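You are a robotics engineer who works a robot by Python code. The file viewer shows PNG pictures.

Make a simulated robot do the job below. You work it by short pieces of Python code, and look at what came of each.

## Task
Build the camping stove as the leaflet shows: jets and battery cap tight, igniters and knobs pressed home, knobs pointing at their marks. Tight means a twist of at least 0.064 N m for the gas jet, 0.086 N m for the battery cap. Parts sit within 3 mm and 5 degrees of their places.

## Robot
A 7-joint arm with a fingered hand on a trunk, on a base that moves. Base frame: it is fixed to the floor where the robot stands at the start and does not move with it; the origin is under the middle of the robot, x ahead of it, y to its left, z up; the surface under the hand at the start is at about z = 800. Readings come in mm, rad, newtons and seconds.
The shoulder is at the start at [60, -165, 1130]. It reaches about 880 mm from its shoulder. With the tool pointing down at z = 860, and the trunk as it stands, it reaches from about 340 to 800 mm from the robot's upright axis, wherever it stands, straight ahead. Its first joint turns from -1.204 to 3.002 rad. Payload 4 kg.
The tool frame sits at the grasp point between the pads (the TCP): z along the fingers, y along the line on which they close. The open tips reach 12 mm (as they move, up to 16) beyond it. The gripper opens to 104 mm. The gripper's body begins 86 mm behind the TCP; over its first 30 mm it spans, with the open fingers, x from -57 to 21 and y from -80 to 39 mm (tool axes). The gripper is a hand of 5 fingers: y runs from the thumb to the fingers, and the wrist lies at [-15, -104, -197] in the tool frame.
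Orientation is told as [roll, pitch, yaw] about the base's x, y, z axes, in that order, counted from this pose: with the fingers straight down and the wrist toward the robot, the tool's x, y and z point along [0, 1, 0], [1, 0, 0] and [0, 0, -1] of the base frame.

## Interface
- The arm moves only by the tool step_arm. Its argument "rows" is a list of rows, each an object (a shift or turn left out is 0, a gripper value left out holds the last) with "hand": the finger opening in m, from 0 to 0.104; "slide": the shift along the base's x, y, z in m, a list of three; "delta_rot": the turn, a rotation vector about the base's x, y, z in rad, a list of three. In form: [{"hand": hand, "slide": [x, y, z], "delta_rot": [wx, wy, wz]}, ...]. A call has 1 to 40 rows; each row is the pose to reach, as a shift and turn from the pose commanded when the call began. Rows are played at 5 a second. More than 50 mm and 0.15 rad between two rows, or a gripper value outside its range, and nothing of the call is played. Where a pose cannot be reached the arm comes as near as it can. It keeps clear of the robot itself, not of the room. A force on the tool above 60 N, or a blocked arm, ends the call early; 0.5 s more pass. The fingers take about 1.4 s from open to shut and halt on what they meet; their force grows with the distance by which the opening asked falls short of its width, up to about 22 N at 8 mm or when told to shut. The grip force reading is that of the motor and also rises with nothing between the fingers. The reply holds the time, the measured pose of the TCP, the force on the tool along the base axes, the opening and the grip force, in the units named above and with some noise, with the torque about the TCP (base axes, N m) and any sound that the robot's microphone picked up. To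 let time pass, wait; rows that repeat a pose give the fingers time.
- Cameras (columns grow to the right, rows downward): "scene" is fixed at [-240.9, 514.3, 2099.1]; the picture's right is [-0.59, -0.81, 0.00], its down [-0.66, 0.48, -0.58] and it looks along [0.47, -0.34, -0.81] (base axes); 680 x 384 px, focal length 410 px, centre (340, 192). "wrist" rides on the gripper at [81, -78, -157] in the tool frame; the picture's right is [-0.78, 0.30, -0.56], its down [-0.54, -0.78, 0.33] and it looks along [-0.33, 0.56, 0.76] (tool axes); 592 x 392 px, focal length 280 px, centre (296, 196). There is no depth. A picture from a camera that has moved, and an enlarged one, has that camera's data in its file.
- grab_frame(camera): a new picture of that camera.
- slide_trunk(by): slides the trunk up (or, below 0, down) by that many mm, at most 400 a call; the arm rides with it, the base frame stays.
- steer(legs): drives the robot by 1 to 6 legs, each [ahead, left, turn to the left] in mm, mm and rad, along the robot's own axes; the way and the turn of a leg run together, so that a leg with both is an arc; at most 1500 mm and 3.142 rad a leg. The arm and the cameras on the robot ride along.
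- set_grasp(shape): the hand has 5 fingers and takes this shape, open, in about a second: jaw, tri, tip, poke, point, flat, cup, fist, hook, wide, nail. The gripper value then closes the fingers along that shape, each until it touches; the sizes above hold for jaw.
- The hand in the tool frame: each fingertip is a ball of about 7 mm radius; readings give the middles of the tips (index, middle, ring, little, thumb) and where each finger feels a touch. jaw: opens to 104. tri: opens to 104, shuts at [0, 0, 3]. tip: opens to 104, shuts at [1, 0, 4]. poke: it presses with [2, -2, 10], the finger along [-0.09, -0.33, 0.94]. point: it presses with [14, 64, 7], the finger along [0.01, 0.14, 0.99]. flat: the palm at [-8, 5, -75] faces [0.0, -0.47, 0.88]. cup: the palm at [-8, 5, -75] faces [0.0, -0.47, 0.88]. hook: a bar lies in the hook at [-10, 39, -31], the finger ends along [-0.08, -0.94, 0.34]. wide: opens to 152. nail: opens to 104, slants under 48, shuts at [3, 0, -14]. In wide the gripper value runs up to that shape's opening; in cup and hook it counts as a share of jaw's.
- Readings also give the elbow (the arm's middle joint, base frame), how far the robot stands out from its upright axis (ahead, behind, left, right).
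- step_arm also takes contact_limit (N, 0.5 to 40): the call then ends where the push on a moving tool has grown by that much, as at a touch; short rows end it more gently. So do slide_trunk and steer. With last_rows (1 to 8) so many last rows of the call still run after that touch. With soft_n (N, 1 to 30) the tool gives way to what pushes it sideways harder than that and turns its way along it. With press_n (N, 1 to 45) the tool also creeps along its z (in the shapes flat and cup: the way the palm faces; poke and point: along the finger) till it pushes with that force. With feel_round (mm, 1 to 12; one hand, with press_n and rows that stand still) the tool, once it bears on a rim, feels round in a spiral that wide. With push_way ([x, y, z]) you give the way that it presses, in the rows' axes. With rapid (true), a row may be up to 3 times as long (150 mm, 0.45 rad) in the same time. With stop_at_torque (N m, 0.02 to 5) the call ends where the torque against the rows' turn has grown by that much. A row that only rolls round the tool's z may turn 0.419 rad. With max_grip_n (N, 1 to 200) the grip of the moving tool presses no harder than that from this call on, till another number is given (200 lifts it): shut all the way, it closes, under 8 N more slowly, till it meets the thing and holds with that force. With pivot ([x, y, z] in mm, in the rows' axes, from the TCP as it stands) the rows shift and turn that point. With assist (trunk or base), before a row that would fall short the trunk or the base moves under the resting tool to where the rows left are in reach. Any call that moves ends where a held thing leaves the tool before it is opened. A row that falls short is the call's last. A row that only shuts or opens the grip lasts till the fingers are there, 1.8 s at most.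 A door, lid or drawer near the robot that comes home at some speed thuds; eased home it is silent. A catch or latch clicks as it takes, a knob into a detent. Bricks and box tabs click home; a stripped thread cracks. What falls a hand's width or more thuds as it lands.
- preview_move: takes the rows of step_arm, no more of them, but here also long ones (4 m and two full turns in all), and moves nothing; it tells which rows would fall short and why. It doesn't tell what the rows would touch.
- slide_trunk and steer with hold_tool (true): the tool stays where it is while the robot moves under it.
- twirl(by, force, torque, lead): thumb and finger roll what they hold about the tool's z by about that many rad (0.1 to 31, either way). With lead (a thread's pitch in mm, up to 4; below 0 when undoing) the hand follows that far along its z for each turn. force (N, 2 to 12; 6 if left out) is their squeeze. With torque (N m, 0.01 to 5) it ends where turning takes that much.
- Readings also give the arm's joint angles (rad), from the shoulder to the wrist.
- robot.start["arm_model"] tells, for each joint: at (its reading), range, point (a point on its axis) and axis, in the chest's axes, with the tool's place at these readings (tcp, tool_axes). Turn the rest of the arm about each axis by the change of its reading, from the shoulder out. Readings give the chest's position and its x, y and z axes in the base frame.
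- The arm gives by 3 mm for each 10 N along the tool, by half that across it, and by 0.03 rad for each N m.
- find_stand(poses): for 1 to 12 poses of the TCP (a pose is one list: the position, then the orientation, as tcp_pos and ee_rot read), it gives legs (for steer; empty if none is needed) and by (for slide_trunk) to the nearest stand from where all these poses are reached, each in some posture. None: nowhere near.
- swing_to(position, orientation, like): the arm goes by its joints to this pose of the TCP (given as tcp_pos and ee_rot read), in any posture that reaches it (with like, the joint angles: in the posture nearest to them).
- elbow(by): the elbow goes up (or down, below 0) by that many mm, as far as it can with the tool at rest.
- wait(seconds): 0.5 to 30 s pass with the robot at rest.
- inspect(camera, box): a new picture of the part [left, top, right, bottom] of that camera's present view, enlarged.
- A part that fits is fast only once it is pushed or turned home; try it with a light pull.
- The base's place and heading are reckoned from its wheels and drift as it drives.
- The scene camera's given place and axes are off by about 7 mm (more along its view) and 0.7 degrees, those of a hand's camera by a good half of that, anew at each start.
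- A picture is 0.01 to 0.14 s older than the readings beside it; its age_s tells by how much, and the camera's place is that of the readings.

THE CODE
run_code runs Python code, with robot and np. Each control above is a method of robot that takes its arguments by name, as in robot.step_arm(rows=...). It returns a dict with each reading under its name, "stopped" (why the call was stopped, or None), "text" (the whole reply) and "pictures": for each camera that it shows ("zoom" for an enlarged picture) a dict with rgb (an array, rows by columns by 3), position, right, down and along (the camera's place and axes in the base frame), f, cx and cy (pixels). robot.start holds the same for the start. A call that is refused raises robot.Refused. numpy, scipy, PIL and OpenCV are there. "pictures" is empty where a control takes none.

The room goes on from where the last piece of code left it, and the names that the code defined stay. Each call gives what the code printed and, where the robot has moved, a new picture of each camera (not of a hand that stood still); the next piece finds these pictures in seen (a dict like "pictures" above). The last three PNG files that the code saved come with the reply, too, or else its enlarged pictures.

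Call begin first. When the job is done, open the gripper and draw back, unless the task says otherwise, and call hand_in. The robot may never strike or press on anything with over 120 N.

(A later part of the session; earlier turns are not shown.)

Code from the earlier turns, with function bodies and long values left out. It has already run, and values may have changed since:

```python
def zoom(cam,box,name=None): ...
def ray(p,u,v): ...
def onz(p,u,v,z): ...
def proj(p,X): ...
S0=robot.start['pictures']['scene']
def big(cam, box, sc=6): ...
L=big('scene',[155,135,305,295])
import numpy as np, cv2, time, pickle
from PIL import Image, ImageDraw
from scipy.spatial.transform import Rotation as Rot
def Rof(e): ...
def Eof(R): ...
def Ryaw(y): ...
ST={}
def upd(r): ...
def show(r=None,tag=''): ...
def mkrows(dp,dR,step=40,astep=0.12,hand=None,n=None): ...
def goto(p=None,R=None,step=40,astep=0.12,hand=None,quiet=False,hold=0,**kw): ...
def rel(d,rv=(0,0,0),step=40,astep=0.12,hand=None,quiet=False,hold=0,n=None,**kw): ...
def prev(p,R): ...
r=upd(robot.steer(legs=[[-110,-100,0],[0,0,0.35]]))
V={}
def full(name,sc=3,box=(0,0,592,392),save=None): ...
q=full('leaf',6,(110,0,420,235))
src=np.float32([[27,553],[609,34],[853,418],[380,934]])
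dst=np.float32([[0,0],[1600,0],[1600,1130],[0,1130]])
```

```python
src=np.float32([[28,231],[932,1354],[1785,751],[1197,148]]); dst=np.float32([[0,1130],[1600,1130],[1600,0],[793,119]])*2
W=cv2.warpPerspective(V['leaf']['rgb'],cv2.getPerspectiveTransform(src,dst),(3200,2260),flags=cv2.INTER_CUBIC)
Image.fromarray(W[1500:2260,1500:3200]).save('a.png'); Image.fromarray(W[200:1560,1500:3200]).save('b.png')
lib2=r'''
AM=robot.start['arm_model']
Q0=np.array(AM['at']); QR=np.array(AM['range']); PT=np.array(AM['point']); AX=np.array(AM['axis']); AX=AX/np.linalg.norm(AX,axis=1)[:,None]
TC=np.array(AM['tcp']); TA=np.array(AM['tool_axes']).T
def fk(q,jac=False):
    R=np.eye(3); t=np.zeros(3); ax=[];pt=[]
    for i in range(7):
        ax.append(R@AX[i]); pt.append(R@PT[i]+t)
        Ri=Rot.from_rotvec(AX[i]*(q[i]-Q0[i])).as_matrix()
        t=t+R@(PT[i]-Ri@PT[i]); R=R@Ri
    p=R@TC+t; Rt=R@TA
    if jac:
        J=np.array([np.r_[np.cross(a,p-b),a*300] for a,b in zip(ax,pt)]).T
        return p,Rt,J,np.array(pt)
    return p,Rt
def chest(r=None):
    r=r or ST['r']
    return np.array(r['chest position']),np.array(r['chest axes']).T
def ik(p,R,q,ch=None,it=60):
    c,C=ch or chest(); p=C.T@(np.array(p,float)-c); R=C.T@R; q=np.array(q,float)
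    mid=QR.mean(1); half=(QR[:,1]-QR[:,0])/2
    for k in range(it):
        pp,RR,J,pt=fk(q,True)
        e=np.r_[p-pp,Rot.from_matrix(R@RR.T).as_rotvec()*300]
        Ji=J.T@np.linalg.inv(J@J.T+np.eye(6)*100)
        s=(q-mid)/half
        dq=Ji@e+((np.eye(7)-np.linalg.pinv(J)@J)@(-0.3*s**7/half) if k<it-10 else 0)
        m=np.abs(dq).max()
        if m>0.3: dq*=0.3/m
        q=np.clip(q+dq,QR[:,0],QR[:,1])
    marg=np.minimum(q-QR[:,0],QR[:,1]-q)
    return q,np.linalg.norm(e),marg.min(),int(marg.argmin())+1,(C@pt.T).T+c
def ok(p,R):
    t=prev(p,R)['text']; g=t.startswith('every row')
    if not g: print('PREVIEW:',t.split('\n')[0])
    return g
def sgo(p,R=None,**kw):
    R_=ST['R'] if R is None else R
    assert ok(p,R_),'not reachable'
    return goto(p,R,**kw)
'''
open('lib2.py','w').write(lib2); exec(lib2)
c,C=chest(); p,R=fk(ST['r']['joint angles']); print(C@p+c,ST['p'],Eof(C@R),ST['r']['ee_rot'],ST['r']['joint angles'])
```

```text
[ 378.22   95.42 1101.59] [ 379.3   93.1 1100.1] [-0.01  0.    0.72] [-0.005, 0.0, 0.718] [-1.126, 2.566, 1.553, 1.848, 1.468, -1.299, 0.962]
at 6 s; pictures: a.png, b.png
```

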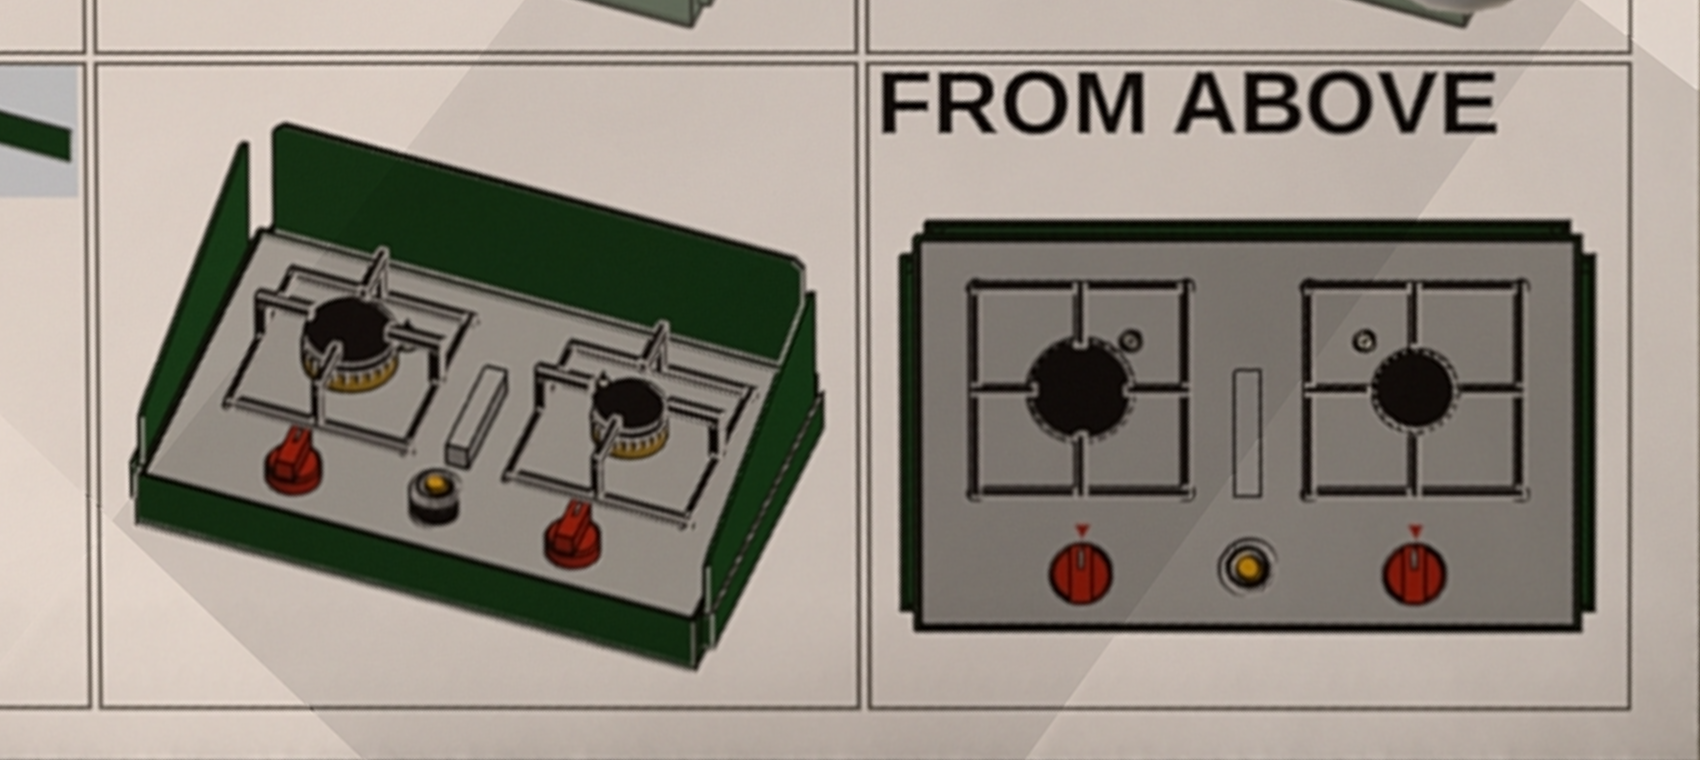

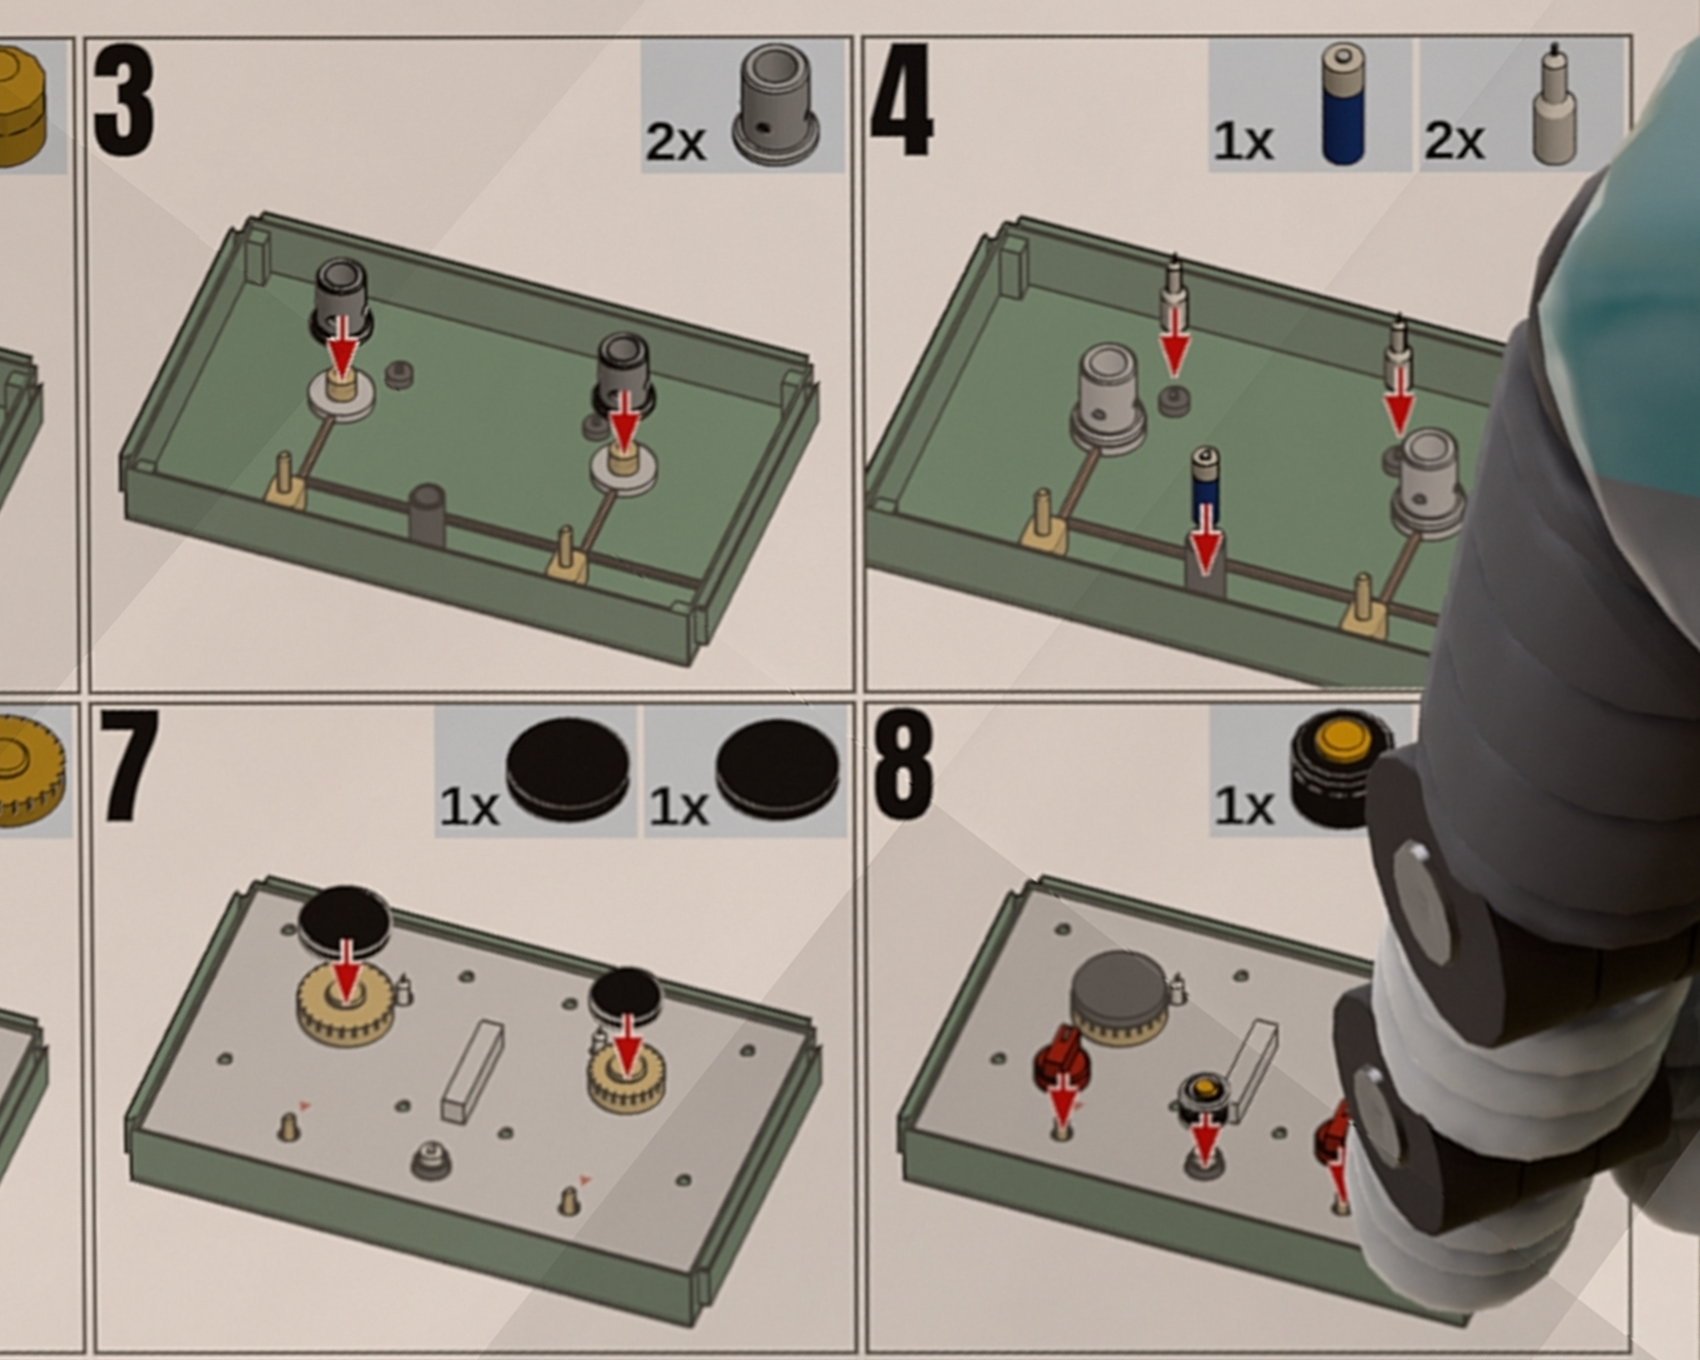

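```python
TH=0.35
def TB(u,v,z): return np.array([u*np.cos(TH)-v*np.sin(TH),u*np.sin(TH)+v*np.cos(TH),z])
def BT(p): p=np.array(p); return np.array([p[0]*np.cos(TH)+p[1]*np.sin(TH),-p[0]*np.sin(TH)+p[1]*np.cos(TH),p[2]])
full('s1',3)
sgo((400,-120,1050),Ryaw(0.35))
r=upd(robot.set_grasp(shape='tip')); print(r['text'])
sgo((390,-150,960),Ryaw(0.35))
upd(robot.wait(seconds=0.5))
full('s2',3,save='a.png');
```

```text
t 7.5 p [401.8, -119.6, 1049.3] e [0.006, 0.002, 0.356] F [-0.2, 0.1, -0.9] T [-0.01, -0.02, 0.0] w 103.7 g 0.1 stop: None
    | joints allow a turn about the tool's z of: [1.92, -3.316]
time: 8.4
tcp_pos: [401.2, -119.1, 1050.4]
ee_rot: [0.007, 0.005, 0.355]
ft_force: [-0.1, -0.2, -0.4]
torque: [-0.03, 0.0, 0.04]
width: 103.1
gripper_force: 0.1
shape: tip
fingertips: [[1.2, 58.3, 3.2], [-8.6, -4.1, -42.6], [-24.7, -8.0, -50.6], [-35.3, -10.7, -54.8], [0.3, -58.5, 1.2]]
joint angles: [-0.82, 2.007, 1.126, 2.208, 1.4, -1.26, 1.084]
elbow: [219.8, -476.3, 1234.3]
trunk travel left (down, up): [-625.0, 285.0]
robot x, y, heading: [-110.6, -99.2, 0.346]
stands out: [542.0, 240.0, 240.0, 542.0]
chest position: [-107.5, -102.6, 1131.0]
chest axes: [[0.9408, 0.339, -0.0018], [-0.3389, 0.9408, 0.0031], [0.0027, -0.0024, 1.0]]
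 t 10.2 p [390.6, -150.3, 959.9] e [0.0, 0.002, 0.347] F [0.2, -0.1, -0.1] T [0.0, 0.02, -0.01] w 103.9 g 0.2 stop: None
    | joints allow a turn about the tool's z of: [1.92, -3.84]
at 11 s; pictures: scene, wrist, a.png
```

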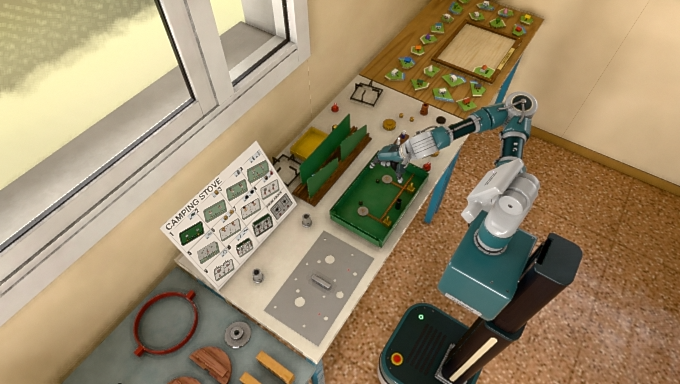

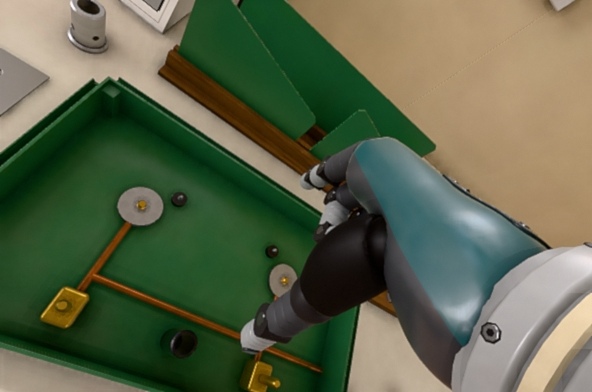

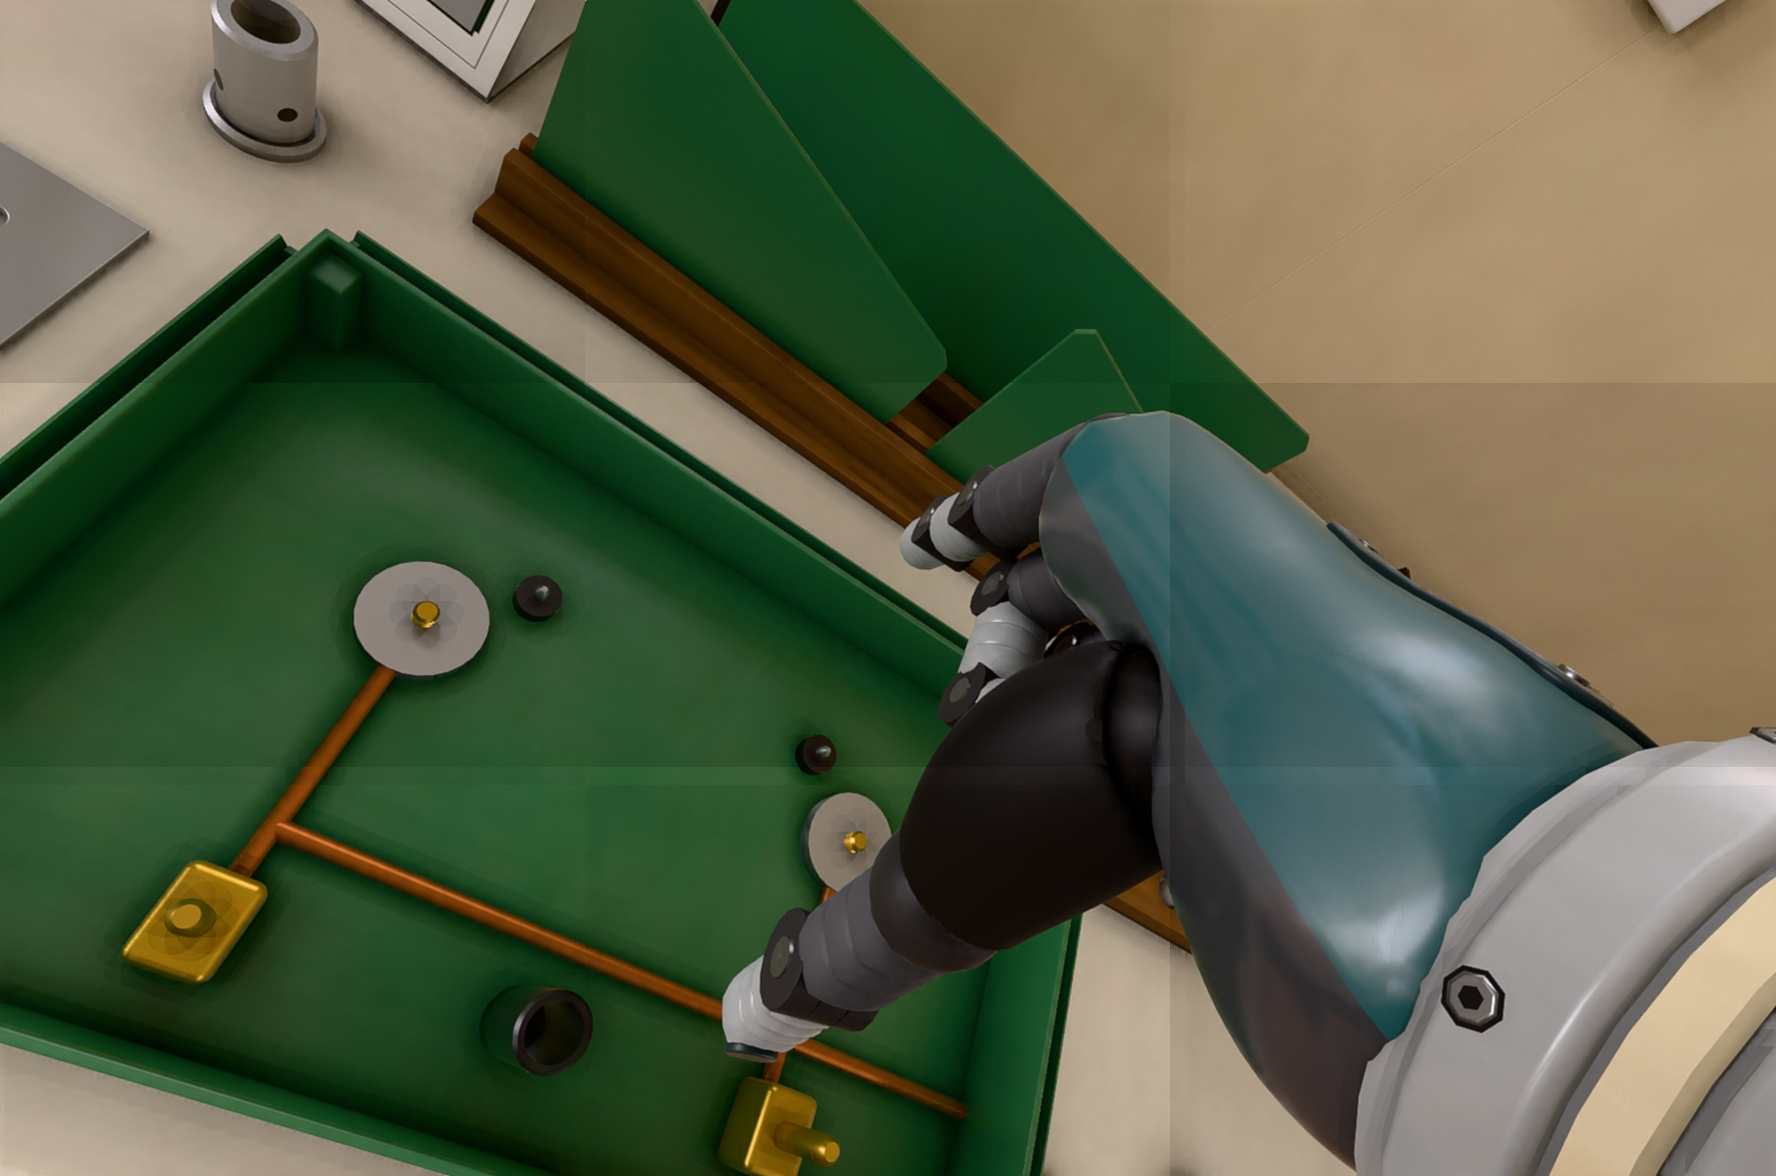

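```python
np.set_printoptions(precision=4)
for i in range(4):
    z=zoom('wrist',[100,170,198,235]); print(z['position'],z['along'],z['right'],z['f'],z['cx'],z['cy'])
for i in range(4):
    r=upd(robot.wait(seconds=0.5)); z=zoom('wrist',[100,170,198,235]); print(r['tcp_pos'],r['ee_rot'],z['position'],z['along'])
Rc=np.array([z['right'],z['down'],z['along']]).T
print(ST['R'].T@(z['position']-ST['p']),ST['R'].T@Rc)
print(list(r.keys()))
```

```text
[ 287.9  -99.7 1116.9] [ 0.6353 -0.1293 -0.7614] [ 0.5412 -0.6288  0.5583] 1691.3 1182.5 156.8
[ 287.9  -99.7 1116.9] [ 0.6353 -0.1293 -0.7614] [ 0.5412 -0.6288  0.5583] 1691.3 1182.5 156.8
[ 287.9  -99.7 1116.9] [ 0.6353 -0.1293 -0.7614] [ 0.5412 -0.6288  0.5583] 1691.3 1182.5 156.8
[ 287.9  -99.7 1116.9] [ 0.6353 -0.1293 -0.7614] [ 0.5412 -0.6288  0.5583] 1691.3 1182.5 156.8
[390.5, -150.3, 959.9] [0.0, 0.002, 0.347] [ 287.8  -99.7 1116.9] [ 0.6352 -0.1292 -0.7615]
[390.5, -150.3, 959.9] [0.0, 0.002, 0.347] [ 287.8  -99.7 1116.9] [ 0.6351 -0.1292 -0.7616]
[390.5, -150.3, 959.9] [0.0, 0.002, 0.347] [ 287.8  -99.7 1116.9] [ 0.6351 -0.1292 -0.7616]
[390.5, -150.3, 959.9] [0.0, 0.002, 0.347] [ 287.8  -99.7 1116.9] [ 0.6351 -0.1292 -0.7615]
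[  82.5101  -79.6847 -156.8409] [[-0.7754 -0.5337 -0.3375]
 [ 0.2941 -0.7783  0.5548]
 [-0.5588  0.331   0.7604]]
['stopped', 'text', 'time', 'tcp_pos', 'ee_rot', 'ft_force', 'mean force', 'torque', 'width', 'gripper_force', 'shape', 'fingertips', 'joint angles', 'elbow', 'trunk travel left (down, up)', 'robot x, y, heading', 'stands out', 'chest position', 'chest axes', 'pictures']
at 13 s; pictures: scene, wrist, 123_zoom.png, 125_zoom.png, 127_zoom.png
```

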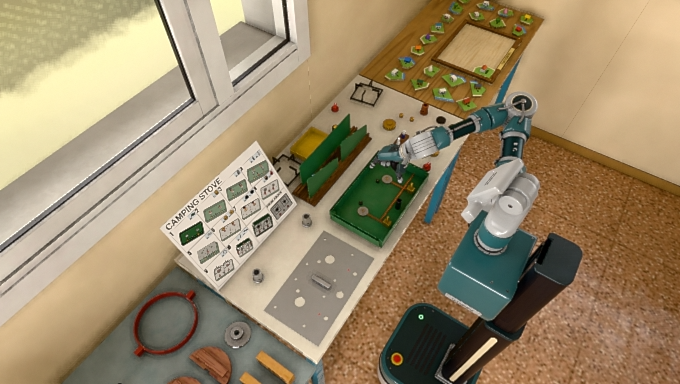

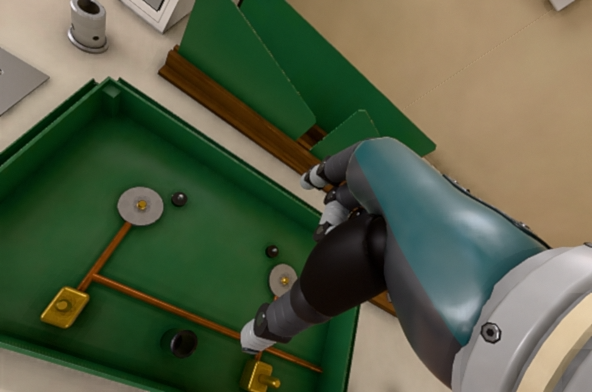

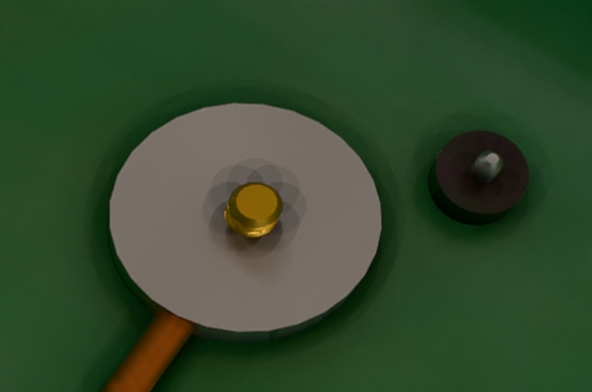

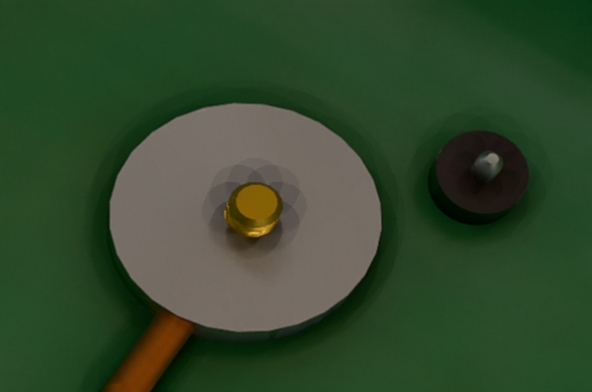

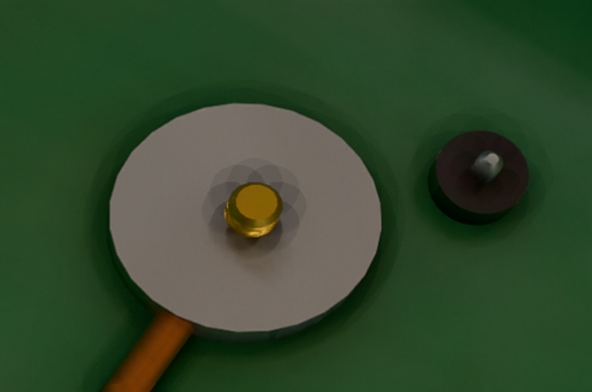

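```python
def zat(X,sc=6,cam='wrist',name=None):
    p=ST.get('g_'+cam) if False else robot.grab_frame(camera=cam)['pictures'][cam]
    H,W=p['rgb'].shape[:2]; u,v=proj(p,X); tw,th=int(W/sc),int(H/sc)
    if not(0<u<W and 0<v<H): return None
    x0=int(np.clip(u-tw/2,0,W-tw)); y0=int(np.clip(v-th/2,0,H-th))
    z=zoom(cam,[x0,y0,x0+tw,y0+th],name); z['tp']=ST['p'].copy(); z['tR']=ST['R'].copy(); z['q']=ST['r']['joint angles']
    return z
def tri(obs):
    A=np.zeros((3,3));b=np.zeros(3)
    for p,u,v in obs:
        o,d=ray(p,u,v); M=np.eye(3)-np.outer(d,d); A+=M;b+=M@o
    X=np.linalg.solve(A,b)
    res=[np.linalg.norm(np.cross(X-ray(p,u,v)[0],ray(p,u,v)[1])) for p,u,v in obs]
    return X,np.round(res,2)
DL,e=tri([(V['s0'],314,655),(V['s2'],422,618),(S0,362.8,211)]); print(DL,e)
DR,e=tri([(V['s0'],593,779),(V['s2'],849,842),(S0,387,179.2)]); print(DR,e)
CAL=[]
def cal(p,e):
    if not ok(p,Rof(e)): return
    goto(p,Rof(e),quiet=True); upd(robot.wait(seconds=0.5))
    a=zat(DL,5); b=zat(DR,5); CAL.append((a,b))
    z=a or b
    print(ST['p'],ST['r']['ee_rot'],ST['R'].T@(z['position']-ST['p']))
cal((390,-150,960),(0,0,0.35))
cal((410,-220,950),(0,0,0.35))
cal((400,-200,950),(0,0,-0.3))
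cal((400,-190,950),(0,0,-0.9))
cal((400,-150,950),(0,0,0.2))
cal((400,-150,950),(0,0,1.0))
cal((400,-120,950),(0,0,1.6))
```

```text
[378.7228 -45.2852 812.9721] [0.17 2.08 2.18]
[ 442.567  -214.1538  810.8933] [0.82 1.33 0.88]
[ 388.4 -150.7  960.8] [0.001, -0.002, 0.351] [  82.0587  -77.3603 -157.4731]
[ 410.6 -217.   950.1] [0.001, -0.002, 0.351] [  79.3528  -78.992  -156.279 ]
[ 400.1 -200.1  950.6] [-0.006, 0.001, -0.3] [  79.6827  -77.2256 -157.4038]
[ 400.3 -190.5  949.9] [0.003, 0.0, -0.901] [  81.0434  -78.5487 -156.6576]
[ 400.5 -150.3  949.2] [0.001, 0.001, 0.199] [  81.1014  -77.7876 -157.2413]
[ 398.1 -149.5  948.2] [0.001, -0.004, 1.0] [  80.5449  -78.3193 -157.5341]
[ 399.8 -119.4  950.5] [-0.001, 0.001, 1.599] [  80.6275  -80.0101 -156.5008]
at 28 s; pictures: scene, wrist, 170_zoom.png, 175_zoom.png, 177_zoom.png
```

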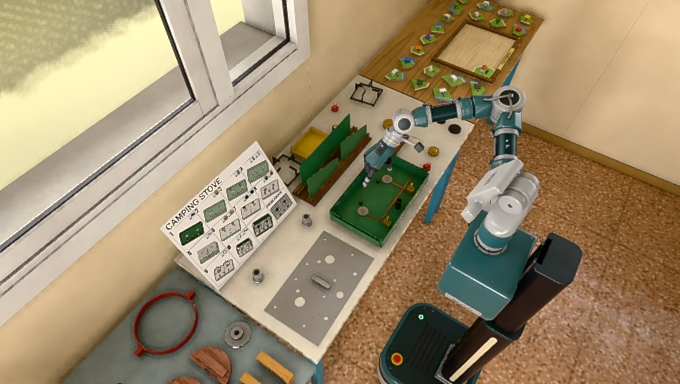

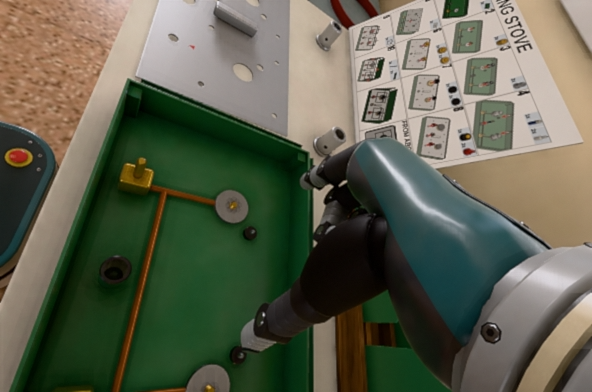

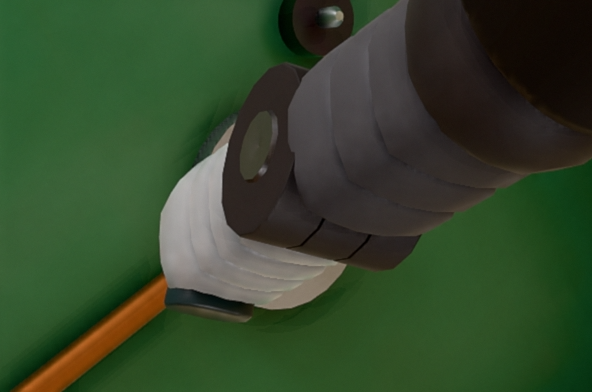

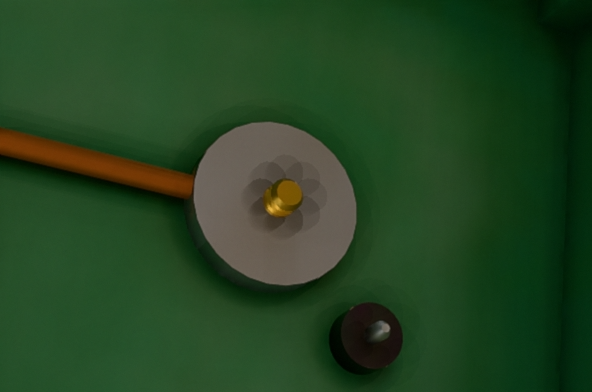

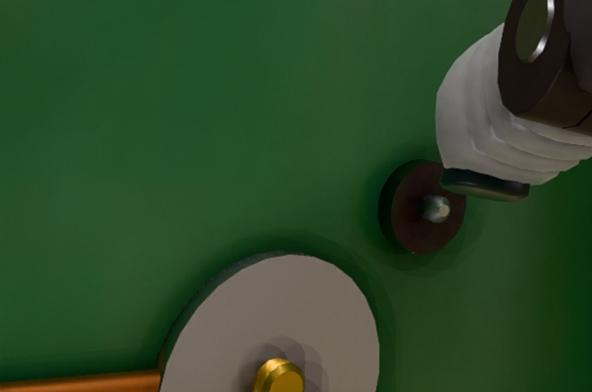

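```python
cal((390,-200,960),(0,0,1.6))
cal((390,-200,960),(0,0,0.9))
cal((400,-200,960),(0.3,0,0.35))
cal((400,-200,960),(-0.3,0,0.35))
cal((380,-200,960),(0,0.35,0.35))
cal((380,-200,970),(0,-0.3,0.35))
cal((400,-240,1020),(0,0,0.35))
cal((370,-130,930),(0,0,0.35))
def sheet(ims,cols=4,w=296):
    ims=[i for i in ims]; h=int(w*392/592)
    rows=(len(ims)+cols-1)//cols; out=np.zeros((rows*h,cols*w,3),np.uint8)
    for k,i in enumerate(ims):
        if i is None: continue
        out[(k//cols)*h:(k//cols+1)*h,(k%cols)*w:(k%cols+1)*w]=cv2.resize(i,(w,h),interpolation=cv2.INTER_AREA)
    return out
Image.fromarray(sheet([None if z is None else z['rgb'] for ab in CAL for z in ab],6,250)).save('a.png')
```

```text
[ 391.9 -202.   961.6] [-0.001, 0.001, 1.599] [  81.1763  -78.1941 -156.7031]
[ 389.  -199.1  959.6] [0.003, -0.002, 0.9] [  80.3833  -78.6775 -156.3172]
[ 401.4 -201.   960.8] [0.299, 0.003, 0.356] [  82.0786  -78.5711 -155.8002]
[ 398.7 -200.1  959.2] [-0.298, -0.007, 0.35] [  82.3685  -79.2315 -157.3782]
[ 379.8 -199.5  959.6] [-0.003, 0.356, 0.353] [  81.5882  -77.6647 -157.6465]
PREVIEW: would fall short: row 5 (row 5: joint 4 at its end (1 is at the shoulder); short by 1.0 mm and 0.052 rad; the last pose is in reach with the trunk moved by -100.0 mm; with assist the robot looks for a place from which the rows are in reach)
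[ 399.8 -240.4 1020. ] [0.005, -0.002, 0.343] [  81.6805  -77.8314 -157.1495]
[ 371.3 -130.2  931.7] [-0.004, -0.002, 0.351] [  83.2332  -79.5182 -157.4935]
at 41 s; pictures: scene, wrist, a.png
```

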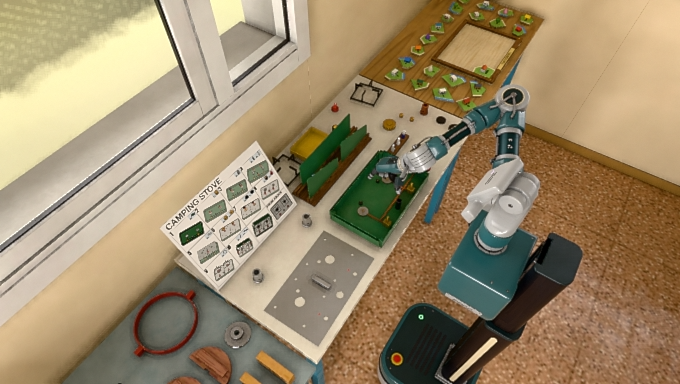

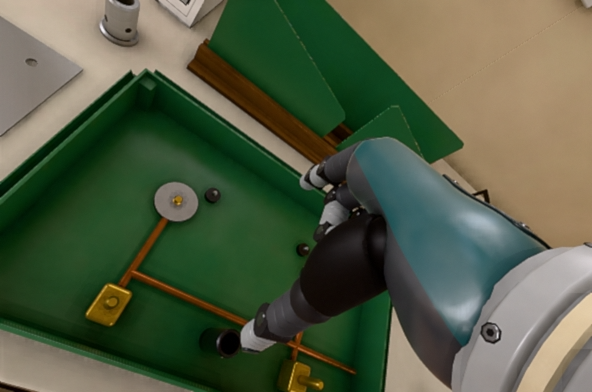

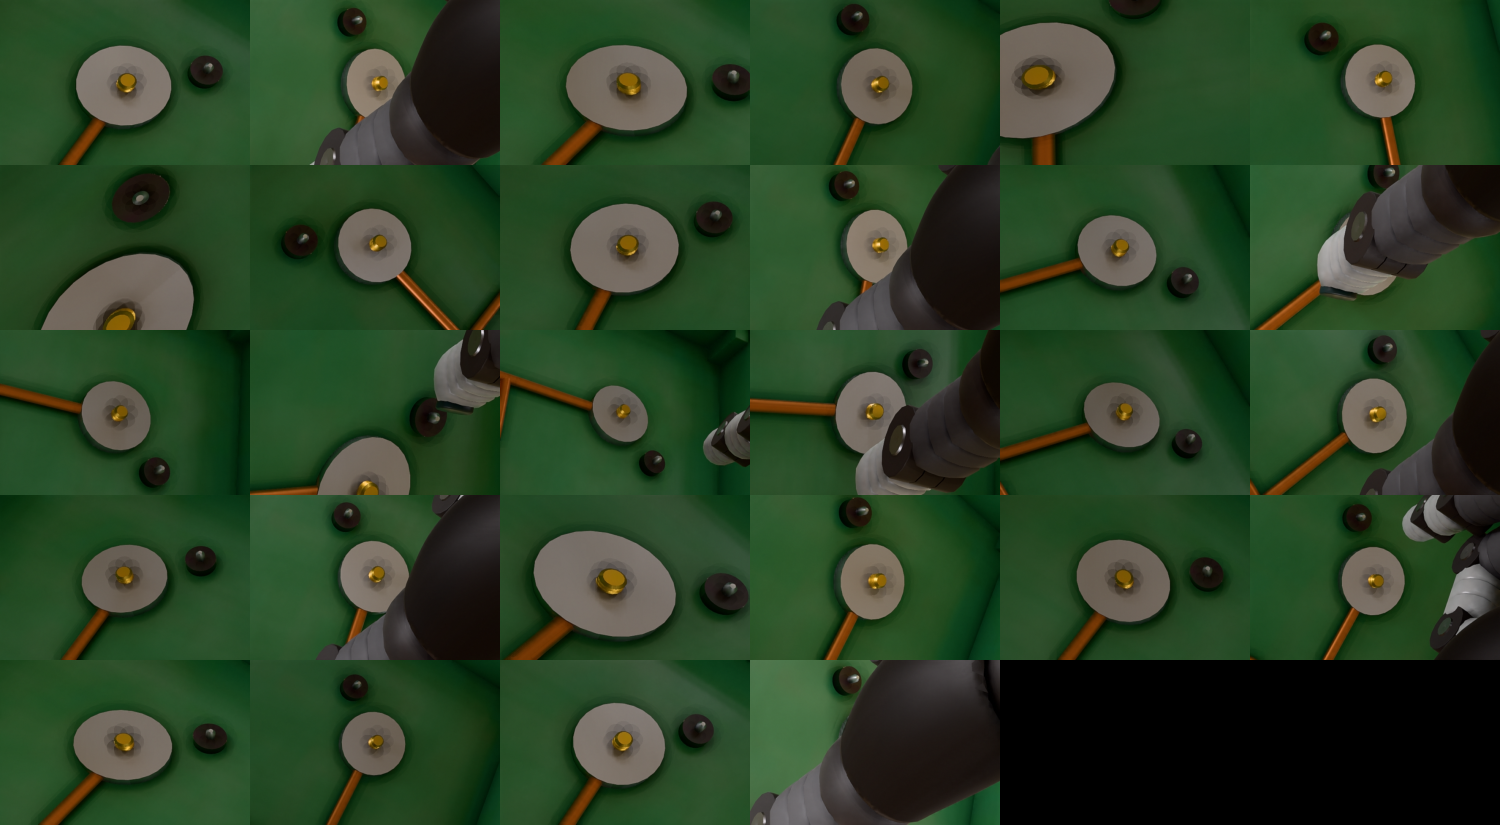

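```python
from scipy.optimize import least_squares
def disc_edge(z):
    im=cv2.GaussianBlur(z['rgb'],(0,0),1.0).astype(float)
    r,g,b=im[...,0],im[...,1],im[...,2]
    m=((r>g)&(b>0.62*r)&(r>85)).astype(np.uint8)
    n,lab,st,ce=cv2.connectedComponentsWithStats(m); k=1+st[1:,4].argmax()
    lvl=np.median(r[lab==k])
    m=((r>0.68*lvl)&(b>0.5*r)).astype(np.uint8)
    n,lab2,st,ce=cv2.connectedComponentsWithStats(m); k2=np.bincount(lab2[lab==k]).argmax()
    cs,_=cv2.findContours((lab2==k2).astype(np.uint8),cv2.RETR_EXTERNAL,cv2.CHAIN_APPROX_NONE)
    c=max(cs,key=len)[:,0].astype(float)+0.5
    c=c[(c[:,0]>3)&(c[:,0]<588)&(c[:,1]>3)&(c[:,1]<388)]
    return c[::max(1,len(c)//60)]
good=[(0,0),(1,0),(1,1),(2,0),(2,1),(3,0),(3,1),(4,0),(5,0),(6,0),(6,1),(7,0),(8,0),(8,1),(9,0),(10,0),(10,1),(11,0),(11,1),(12,0),(12,1),(13,0)]
OB=[(CAL[i][j],j,disc_edge(CAL[i][j])) for i,j in good]
def fix(p,x):
    q=dict(p); Rc=np.array([p['right'],p['down'],p['along']]).T
    u,_,vt=np.linalg.svd(Rc); Rc=u@vt
    q['position']=np.array(p['position'])+Rc@x[:3]; Rn=Rc@Rot.from_rotvec(x[3:6]).as_matrix()
    q['right'],q['down'],q['along']=Rn.T
    return q
def unp(p,uv,z):
    uv=np.array(uv,float)
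    d=np.array(p['along'])+np.outer((uv[:,0]-p['cx'])/p['f'],p['right'])+np.outer((uv[:,1]-p['cy'])/p['f'],p['down'])
    o=np.array(p['position']); return o+d*((z-o[2])/d[:,2])[:,None]
def res(x,per=False):
    out=[]
    for z,j,c in OB:
        q=fix(z,x); C=x[6+3*j:9+3*j]; P=unp(q,c,C[2])
        if per:
            f=least_squares(lambda y:np.linalg.norm(P[:,:2]-y[:2],axis=1)-y[2],[C[0],C[1],x[12]],loss='soft_l1',f_scale=0.1).x
            print(j,(f-[C[0],C[1],x[12]]).round(2))
        out.append(np.linalg.norm(P[:,:2]-C[:2],axis=1)-x[12])
    return np.concatenate(out)
x0=np.r_[np.zeros(6),DL,DR,19]
print('rms0',res(x0).std())
s=least_squares(res,x0,loss='soft_l1',f_scale=0.2,x_scale=np.r_[1,1,1,.003,.003,.003,np.ones(7)]); print(s.x,res(s.x).std()); res(s.x,True);
Image.fromarray(np.zeros((8,8,3),np.uint8)).save('a.png')
```

```text
rms0 2.815964052416537
[   5.7866   -2.4498    0.4039   -0.0143   -0.0049    0.0034  380.0769  -48.5551  814.0607  441.8754 -217.9098  815.0847   19.7888] 2.3440131153000814
0 [0.27 0.   0.14]
0 [ 1.03 -1.2   0.06]
1 [ 0.91 -1.13 -0.03]
0 [ 0.9  -0.88  0.28]
1 [ 0.86 -1.42  0.05]
0 [-1.27  1.05  0.21]
1 [-0.6   1.34 -0.05]
0 [1.12 0.06 0.12]
0 [-1.19  0.69 -0.04]
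0 [-0.69 -1.02 -0.11]
1 [ 0.03 -0.03 -0.04]
0 [-0.11  0.5  -0.14]
0 [ 0.48 -0.42 -0.04]
1 [ 0.62  0.17 -0.02]
0 [-0.01  0.11  0.01]
0 [-0.51  0.14  0.06]
1 [-1.32  0.43 -0.05]
0 [-0.01 -0.7   0.01]
1 [-0.14 -0.03 -0.06]
0 [-0.03  0.13  0.03]
1 [-0.28  0.28 -0.05]
0 [-0.91  1.14  0.12]
at 41 s; pictures: a.png
```

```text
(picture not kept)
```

```python
xs=s.x.copy()
PTS=[]
for z,j,c in OB:
    q=fix(z,xs); C=xs[6+3*j:9+3*j]; P=unp(q,c,C[2])
    f=least_squares(lambda y:np.linalg.norm(P[:,:2]-y[:2],axis=1)-y[2],[C[0],C[1],xs[12]],loss='cauchy',f_scale=0.1).x
    rr=np.linalg.norm(P[:,:2]-f[:2],axis=1)-f[2]
    uv=proj(q,[f[0],f[1],C[2]]); n=np.array([(uv[0]-z['cx'])/z['f'],(uv[1]-z['cy'])/z['f']])
    PTS.append((z,j,n,f[2])); print(j,n.round(3),np.median(abs(rr)).round(3),(abs(rr)>0.5).sum(),z['tp'],z['q'])
Mt=np.mean([z['tR'].T@(z['position']-z['tp']) for z,j,n,_ in PTS],0)
MR=Rot.from_matrix([z['tR'].T@np.array([z['right'],z['down'],z['along']]).T for z,j,n,_ in PTS]).mean().as_matrix()
print(Mt,MR)
c,C=chest()
def campose(z,src):
    if src=='cam': return np.array(z['position']),np.array([z['right'],z['down'],z['along']]).T
    if src=='tcp': return z['tp']+z['tR']@Mt,z['tR']@MR
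    if src=='fk':
        p,R=fk(z['q']); p=C@p+c; R=C@R; return p+R@Mt,R@MR
def res2(x,src,lens):
    out=[]
    for z,j,n,_ in PTS:
        o,Rc=campose(z,src); o=o+Rc@x[:3]; Rc=Rc@Rot.from_rotvec(x[3:6]).as_matrix()
        d=Rc.T@(x[6+3*j:9+3*j]-o); m=d[:2]/d[2]
        if lens: m=m*(1+x[12]+x[13]*(m@m))
        out.append((m-n)*d[2])
    return np.concatenate(out)
for src in ['cam','tcp','fk']:
    for lens in [0,1]:
        s2=least_squares(res2,np.r_[xs[:12],0,0],args=(src,lens),x_scale='jac'); print(src,lens,s2.x,s2.fun.std())
```

```text
0 [-0.548  0.036] 0.063 0 [ 388.4 -150.7  960.8] [-0.846, 1.881, 0.878, 2.342, 1.122, -1.122, 1.171]
0 [-0.806 -0.135] 0.067 0 [ 410.6 -217.   950.1] [-0.778, 1.637, 0.819, 2.274, 1.154, -1.112, 0.859]
1 [-0.202  0.194] 0.066 0 [ 410.6 -217.   950.1] [-0.778, 1.637, 0.819, 2.274, 1.154, -1.112, 0.859]
0 [-0.987  0.257] 0.027 0 [ 400.1 -200.1  950.6] [-0.845, 1.967, 0.819, 2.334, 1.07, -1.466, 1.794]
1 [-0.203  0.139] 0.054 0 [ 400.1 -200.1  950.6] [-0.845, 1.967, 0.819, 2.334, 1.07, -1.466, 1.794]
0 [-0.853  0.684] 0.065 17 [ 400.3 -190.5  949.9] [-0.853, 2.281, 0.771, 2.185, 1.379, -1.625, 2.419]
1 [-0.248  0.106] 0.055 0 [ 400.3 -190.5  949.9] [-0.853, 2.281, 0.771, 2.185, 1.379, -1.625, 2.419]
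0 [-0.621  0.089] 0.047 0 [ 400.5 -150.3  949.2] [-0.724, 2.012, 0.672, 2.32, 1.075, -1.091, 1.419]
0 [-0.364 -0.056] 0.061 0 [ 398.1 -149.5  948.2] [-0.684, 1.847, 0.625, 2.147, 1.641, -0.744, 0.112]
0 [-0.227  0.037] 0.063 0 [ 399.8 -119.4  950.5] [-0.897, 2.011, 0.796, 1.913, 2.248, -0.846, -0.829]
1 [-0.312  0.692] 0.077 17 [ 399.8 -119.4  950.5] [-0.897, 2.011, 0.796, 1.913, 2.248, -0.846, -0.829]
0 [-0.125 -0.109] 0.085 0 [ 391.9 -202.   961.6] [-0.761, 1.761, 0.759, 1.922, 2.19, -1.073, -0.916]
0 [-0.399 -0.179] 0.072 0 [ 389.  -199.1  959.6] [-0.62, 1.606, 0.698, 2.194, 1.573, -0.972, 0.11]
1 [-0.117  0.289] 0.067 0 [ 389.  -199.1  959.6] [-0.62, 1.606, 0.698, 2.194, 1.573, -0.972, 0.11]
0 [-0.555  0.047] 0.052 0 [ 401.4 -201.   960.8] [-0.593, 1.517, 0.675, 2.22, 1.398, -0.984, 0.756]
0 [-0.871 -0.267] 0.045 0 [ 398.7 -200.1  959.2] [-0.689, 1.948, 0.679, 2.377, 1.005, -1.276, 1.122]
1 [-0.273  0.156] 0.073 0 [ 398.7 -200.1  959.2] [-0.689, 1.948, 0.679, 2.377, 1.005, -1.276, 1.122]
0 [-0.528 -0.276] 0.044 0 [ 379.8 -199.5  959.6] [-0.698, 1.929, 0.735, 2.126, 1.587, -1.23, 0.819]
1 [-0.034  0.045] 0.074 0 [ 379.8 -199.5  959.6] [-0.698, 1.929, 0.735, 2.126, 1.587, -1.23, 0.819]
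0 [-0.81  -0.103] 0.045 0 [ 399.8 -240.4 1020. ] [-0.464, 1.571, 0.782, 2.26, 1.354, -1.318, 0.721]
1 [-0.297  0.165] 0.068 0 [ 399.8 -240.4 1020. ] [-0.464, 1.571, 0.782, 2.26, 1.354, -1.318, 0.721]
0 [-0.424  0.019] 0.053 0 [ 371.3 -130.2  931.7] [-0.82, 2.004, 0.716, 2.395, 0.986, -1.049, 1.391]
[  81.0749  -78.4597 -156.9505] [[-0.7762 -0.5348 -0.3339]
 [ 0.2959 -0.7766  0.5561]
 [-0.5567  0.3329  0.7611]]
cam 0 [   4.6136   -1.5503   -0.5426   -0.0106   -0.003     0.0021  379.7103  -47.604   812.1881  442.304  -217.99    813.2012    0.        0.    ] 0.7889980379666657
cam 1 [   3.7646   -1.5108    2.6512   -0.0106   -0.0001    0.0022  379.7669  -47.7267  812.4798  442.2644 -218.0112  813.4863   -0.0095   -0.0062] 0.7849033668211648
tcp 0 [   4.8182    2.6146   -1.5899    0.0041   -0.0017    0.0018  378.3045  -49.2046  817.2826  441.5191 -216.5928  817.1295    0.        0.    ] 0.5004507489487076
tcp 1 [   3.8249    2.2044    1.1685    0.0029    0.003     0.0017  378.2465  -49.2892  817.6484  441.6834 -217.0704  816.4868   -0.0156    0.0003] 0.46051447668517054
fk 0 [   5.3909    1.1406   -1.7952   -0.0008   -0.0028    0.0031  376.0935  -47.6292  821.159   438.9787 -215.3661  821.832     0.        0.    ] 0.38573424634296716
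fk 1 [   3.9762    1.0922    3.412    -0.0009    0.002     0.0031  376.1997  -47.8094  821.5757  438.9208 -215.3828  822.2899   -0.0152   -0.0104] 0.3614741226593838
at 41 s; pictures: none, as the robot has not moved
```

```python
LOG=[]
_upd=upd
def upd(r):
    _upd(r)
    if 'tcp_pos' in r: LOG.append({k:v for k,v in r.items() if k!='pictures'})
    return r
def ctr(z,xs,zc):
    q=fix(z,xs); P=unp(q,disc_edge(z),zc)
    f=least_squares(lambda y:np.linalg.norm(P[:,:2]-y[:2],axis=1)-y[2],[*P[:,:2].mean(0),19],loss='cauchy',f_scale=0.1).x
    return f
cmd=np.zeros(3); rec=[]
z0=zat(DL,5)
for d in [(2,0,0),(2,0,0),(-2,0,0),(-2,0,0),(0,2,0),(0,2,0),(0,-2,0),(0,-2,0),(0.5,0,0),(0.5,0,0),(-0.5,0,0),(-0.5,0,0)]:
    r=rel(d,quiet=True); cmd+=d; r2=upd(robot.wait(seconds=0.5)); z=zat(DL,5)
    zz=dict(z); 
    for k in ['position','right','down','along']: zz[k]=z0[k]
    vis=-(ctr(zz,xs,814)-ctr(z0,xs,814))[:2]
    c,C=chest(); p,R=fk(r2['joint angles'])
    print(cmd,'vis',(vis-cmd[:2]).round(2),'tcp',(ST['p']-cmd).round(1),'fk',(p-C.T@cmd).round(1),'cam',(z['position']-cmd).round(1),'chest',c,r2['ee_rot'],r['tcp_pos']==r2['tcp_pos'])
Image.fromarray(np.zeros((8,8,3),np.uint8)).save('a.png')
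```

```text
[2. 0. 0.] vis [-0.42 -0.2 ] tcp [ 371.2 -130.1  931.2] fk [ 439.5 -186.  -198.5] cam [ 268.   -79.4 1087.7] chest [-108.  -100.9 1133. ] [-0.004, -0.002, 0.353] False
[4. 0. 0.] vis [-0.35 -0.04] tcp [ 370.8 -130.1  931.3] fk [ 439.5 -186.  -198.3] cam [ 268.3  -79.8 1087.9] chest [-108.  -100.9 1133. ] [-0.004, -0.002, 0.353] False
[2. 0. 0.] vis [-0.34  0.12] tcp [ 370.1 -129.1  931.3] fk [ 439.9 -186.  -198.4] cam [ 269.4  -80.3 1087.4] chest [-108.  -100.9 1133. ] [-0.004, -0.002, 0.353] False
[0. 0. 0.] vis [-0.54  0.33] tcp [ 370.8 -129.5  931.2] fk [ 439.4 -185.7 -199.3] cam [ 268.6  -80.4 1086.8] chest [-108.1 -100.9 1133. ] [-0.004, -0.002, 0.353] False
[0. 2. 0.] vis [-0.61  0.21] tcp [ 371.7 -129.1  931.2] fk [ 439.  -185.6 -199.5] cam [ 267.9  -79.8 1087.8] chest [-108.  -100.9 1133. ] [-0.004, -0.002, 0.351] False
[0. 4. 0.] vis [-0.76  0.04] tcp [ 369.4 -130.1  930.8] fk [ 439.4 -185.7 -198.9] cam [ 268.7  -81.4 1087.7] chest [-108.  -100.9 1133. ] [-0.004, -0.002, 0.351] False
[0. 2. 0.] vis [-1.18  0.12] tcp [ 370.2 -129.8  930.6] fk [ 438.9 -185.5 -199.1] cam [ 266.9  -79.8 1087.1] chest [-108.  -100.9 1133. ] [-0.004, -0.002, 0.353] False
[0. 0. 0.] vis [-1.04 -0.07] tcp [ 370.2 -129.7  930.7] fk [ 438.8 -185.7 -198.9] cam [ 268.6  -80.2 1088.1] chest [-108.1 -100.9 1133. ] [-0.004, -0.002, 0.351] False
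[0.5 0.  0. ] vis [-0.73  0.51] tcp [ 371.1 -128.4  929.8] fk [ 439.7 -185.2 -199.5] cam [ 268.8  -79.6 1086.5] chest [-108.  -100.9 1133. ] [-0.004, -0.002, 0.353] False
[1. 0. 0.] vis [-1.1  -0.34] tcp [ 369.6 -129.5  930.2] fk [ 438.3 -186.  -199.5] cam [ 267.7  -81.  1087.1] chest [-108.1 -100.9 1133. ] [-0.004, -0.002, 0.351] False
[0.5 0.  0. ] vis [-0.67 -0.35] tcp [ 370.1 -129.5  930.1] fk [ 438.7 -186.2 -199.5] cam [ 268.2  -81.  1087. ] chest [-108.1 -100.9 1133. ] [-0.004, -0.002, 0.353] True
[0. 0. 0.] vis [-0.13 -0.33] tcp [ 370.6 -129.5  930.2] fk [ 439.2 -186.4 -199.5] cam [ 268.7  -81.  1087. ] chest [-108.1 -100.9 1133. ] [-0.004, -0.002, 0.353] False
at 54 s; pictures: scene, wrist, a.png
```

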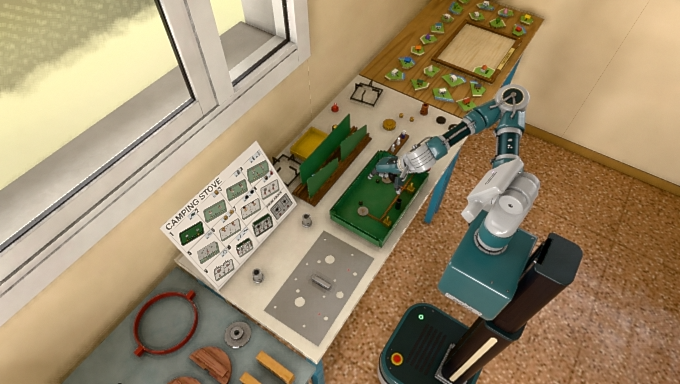

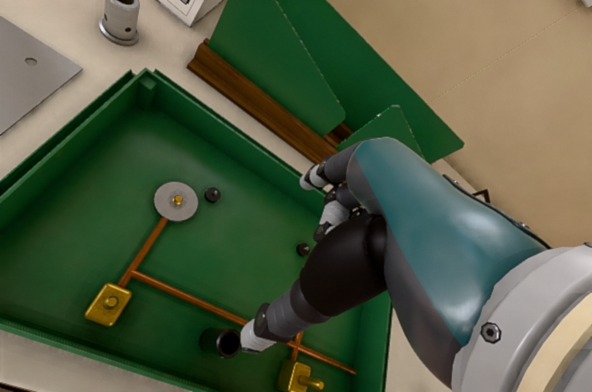

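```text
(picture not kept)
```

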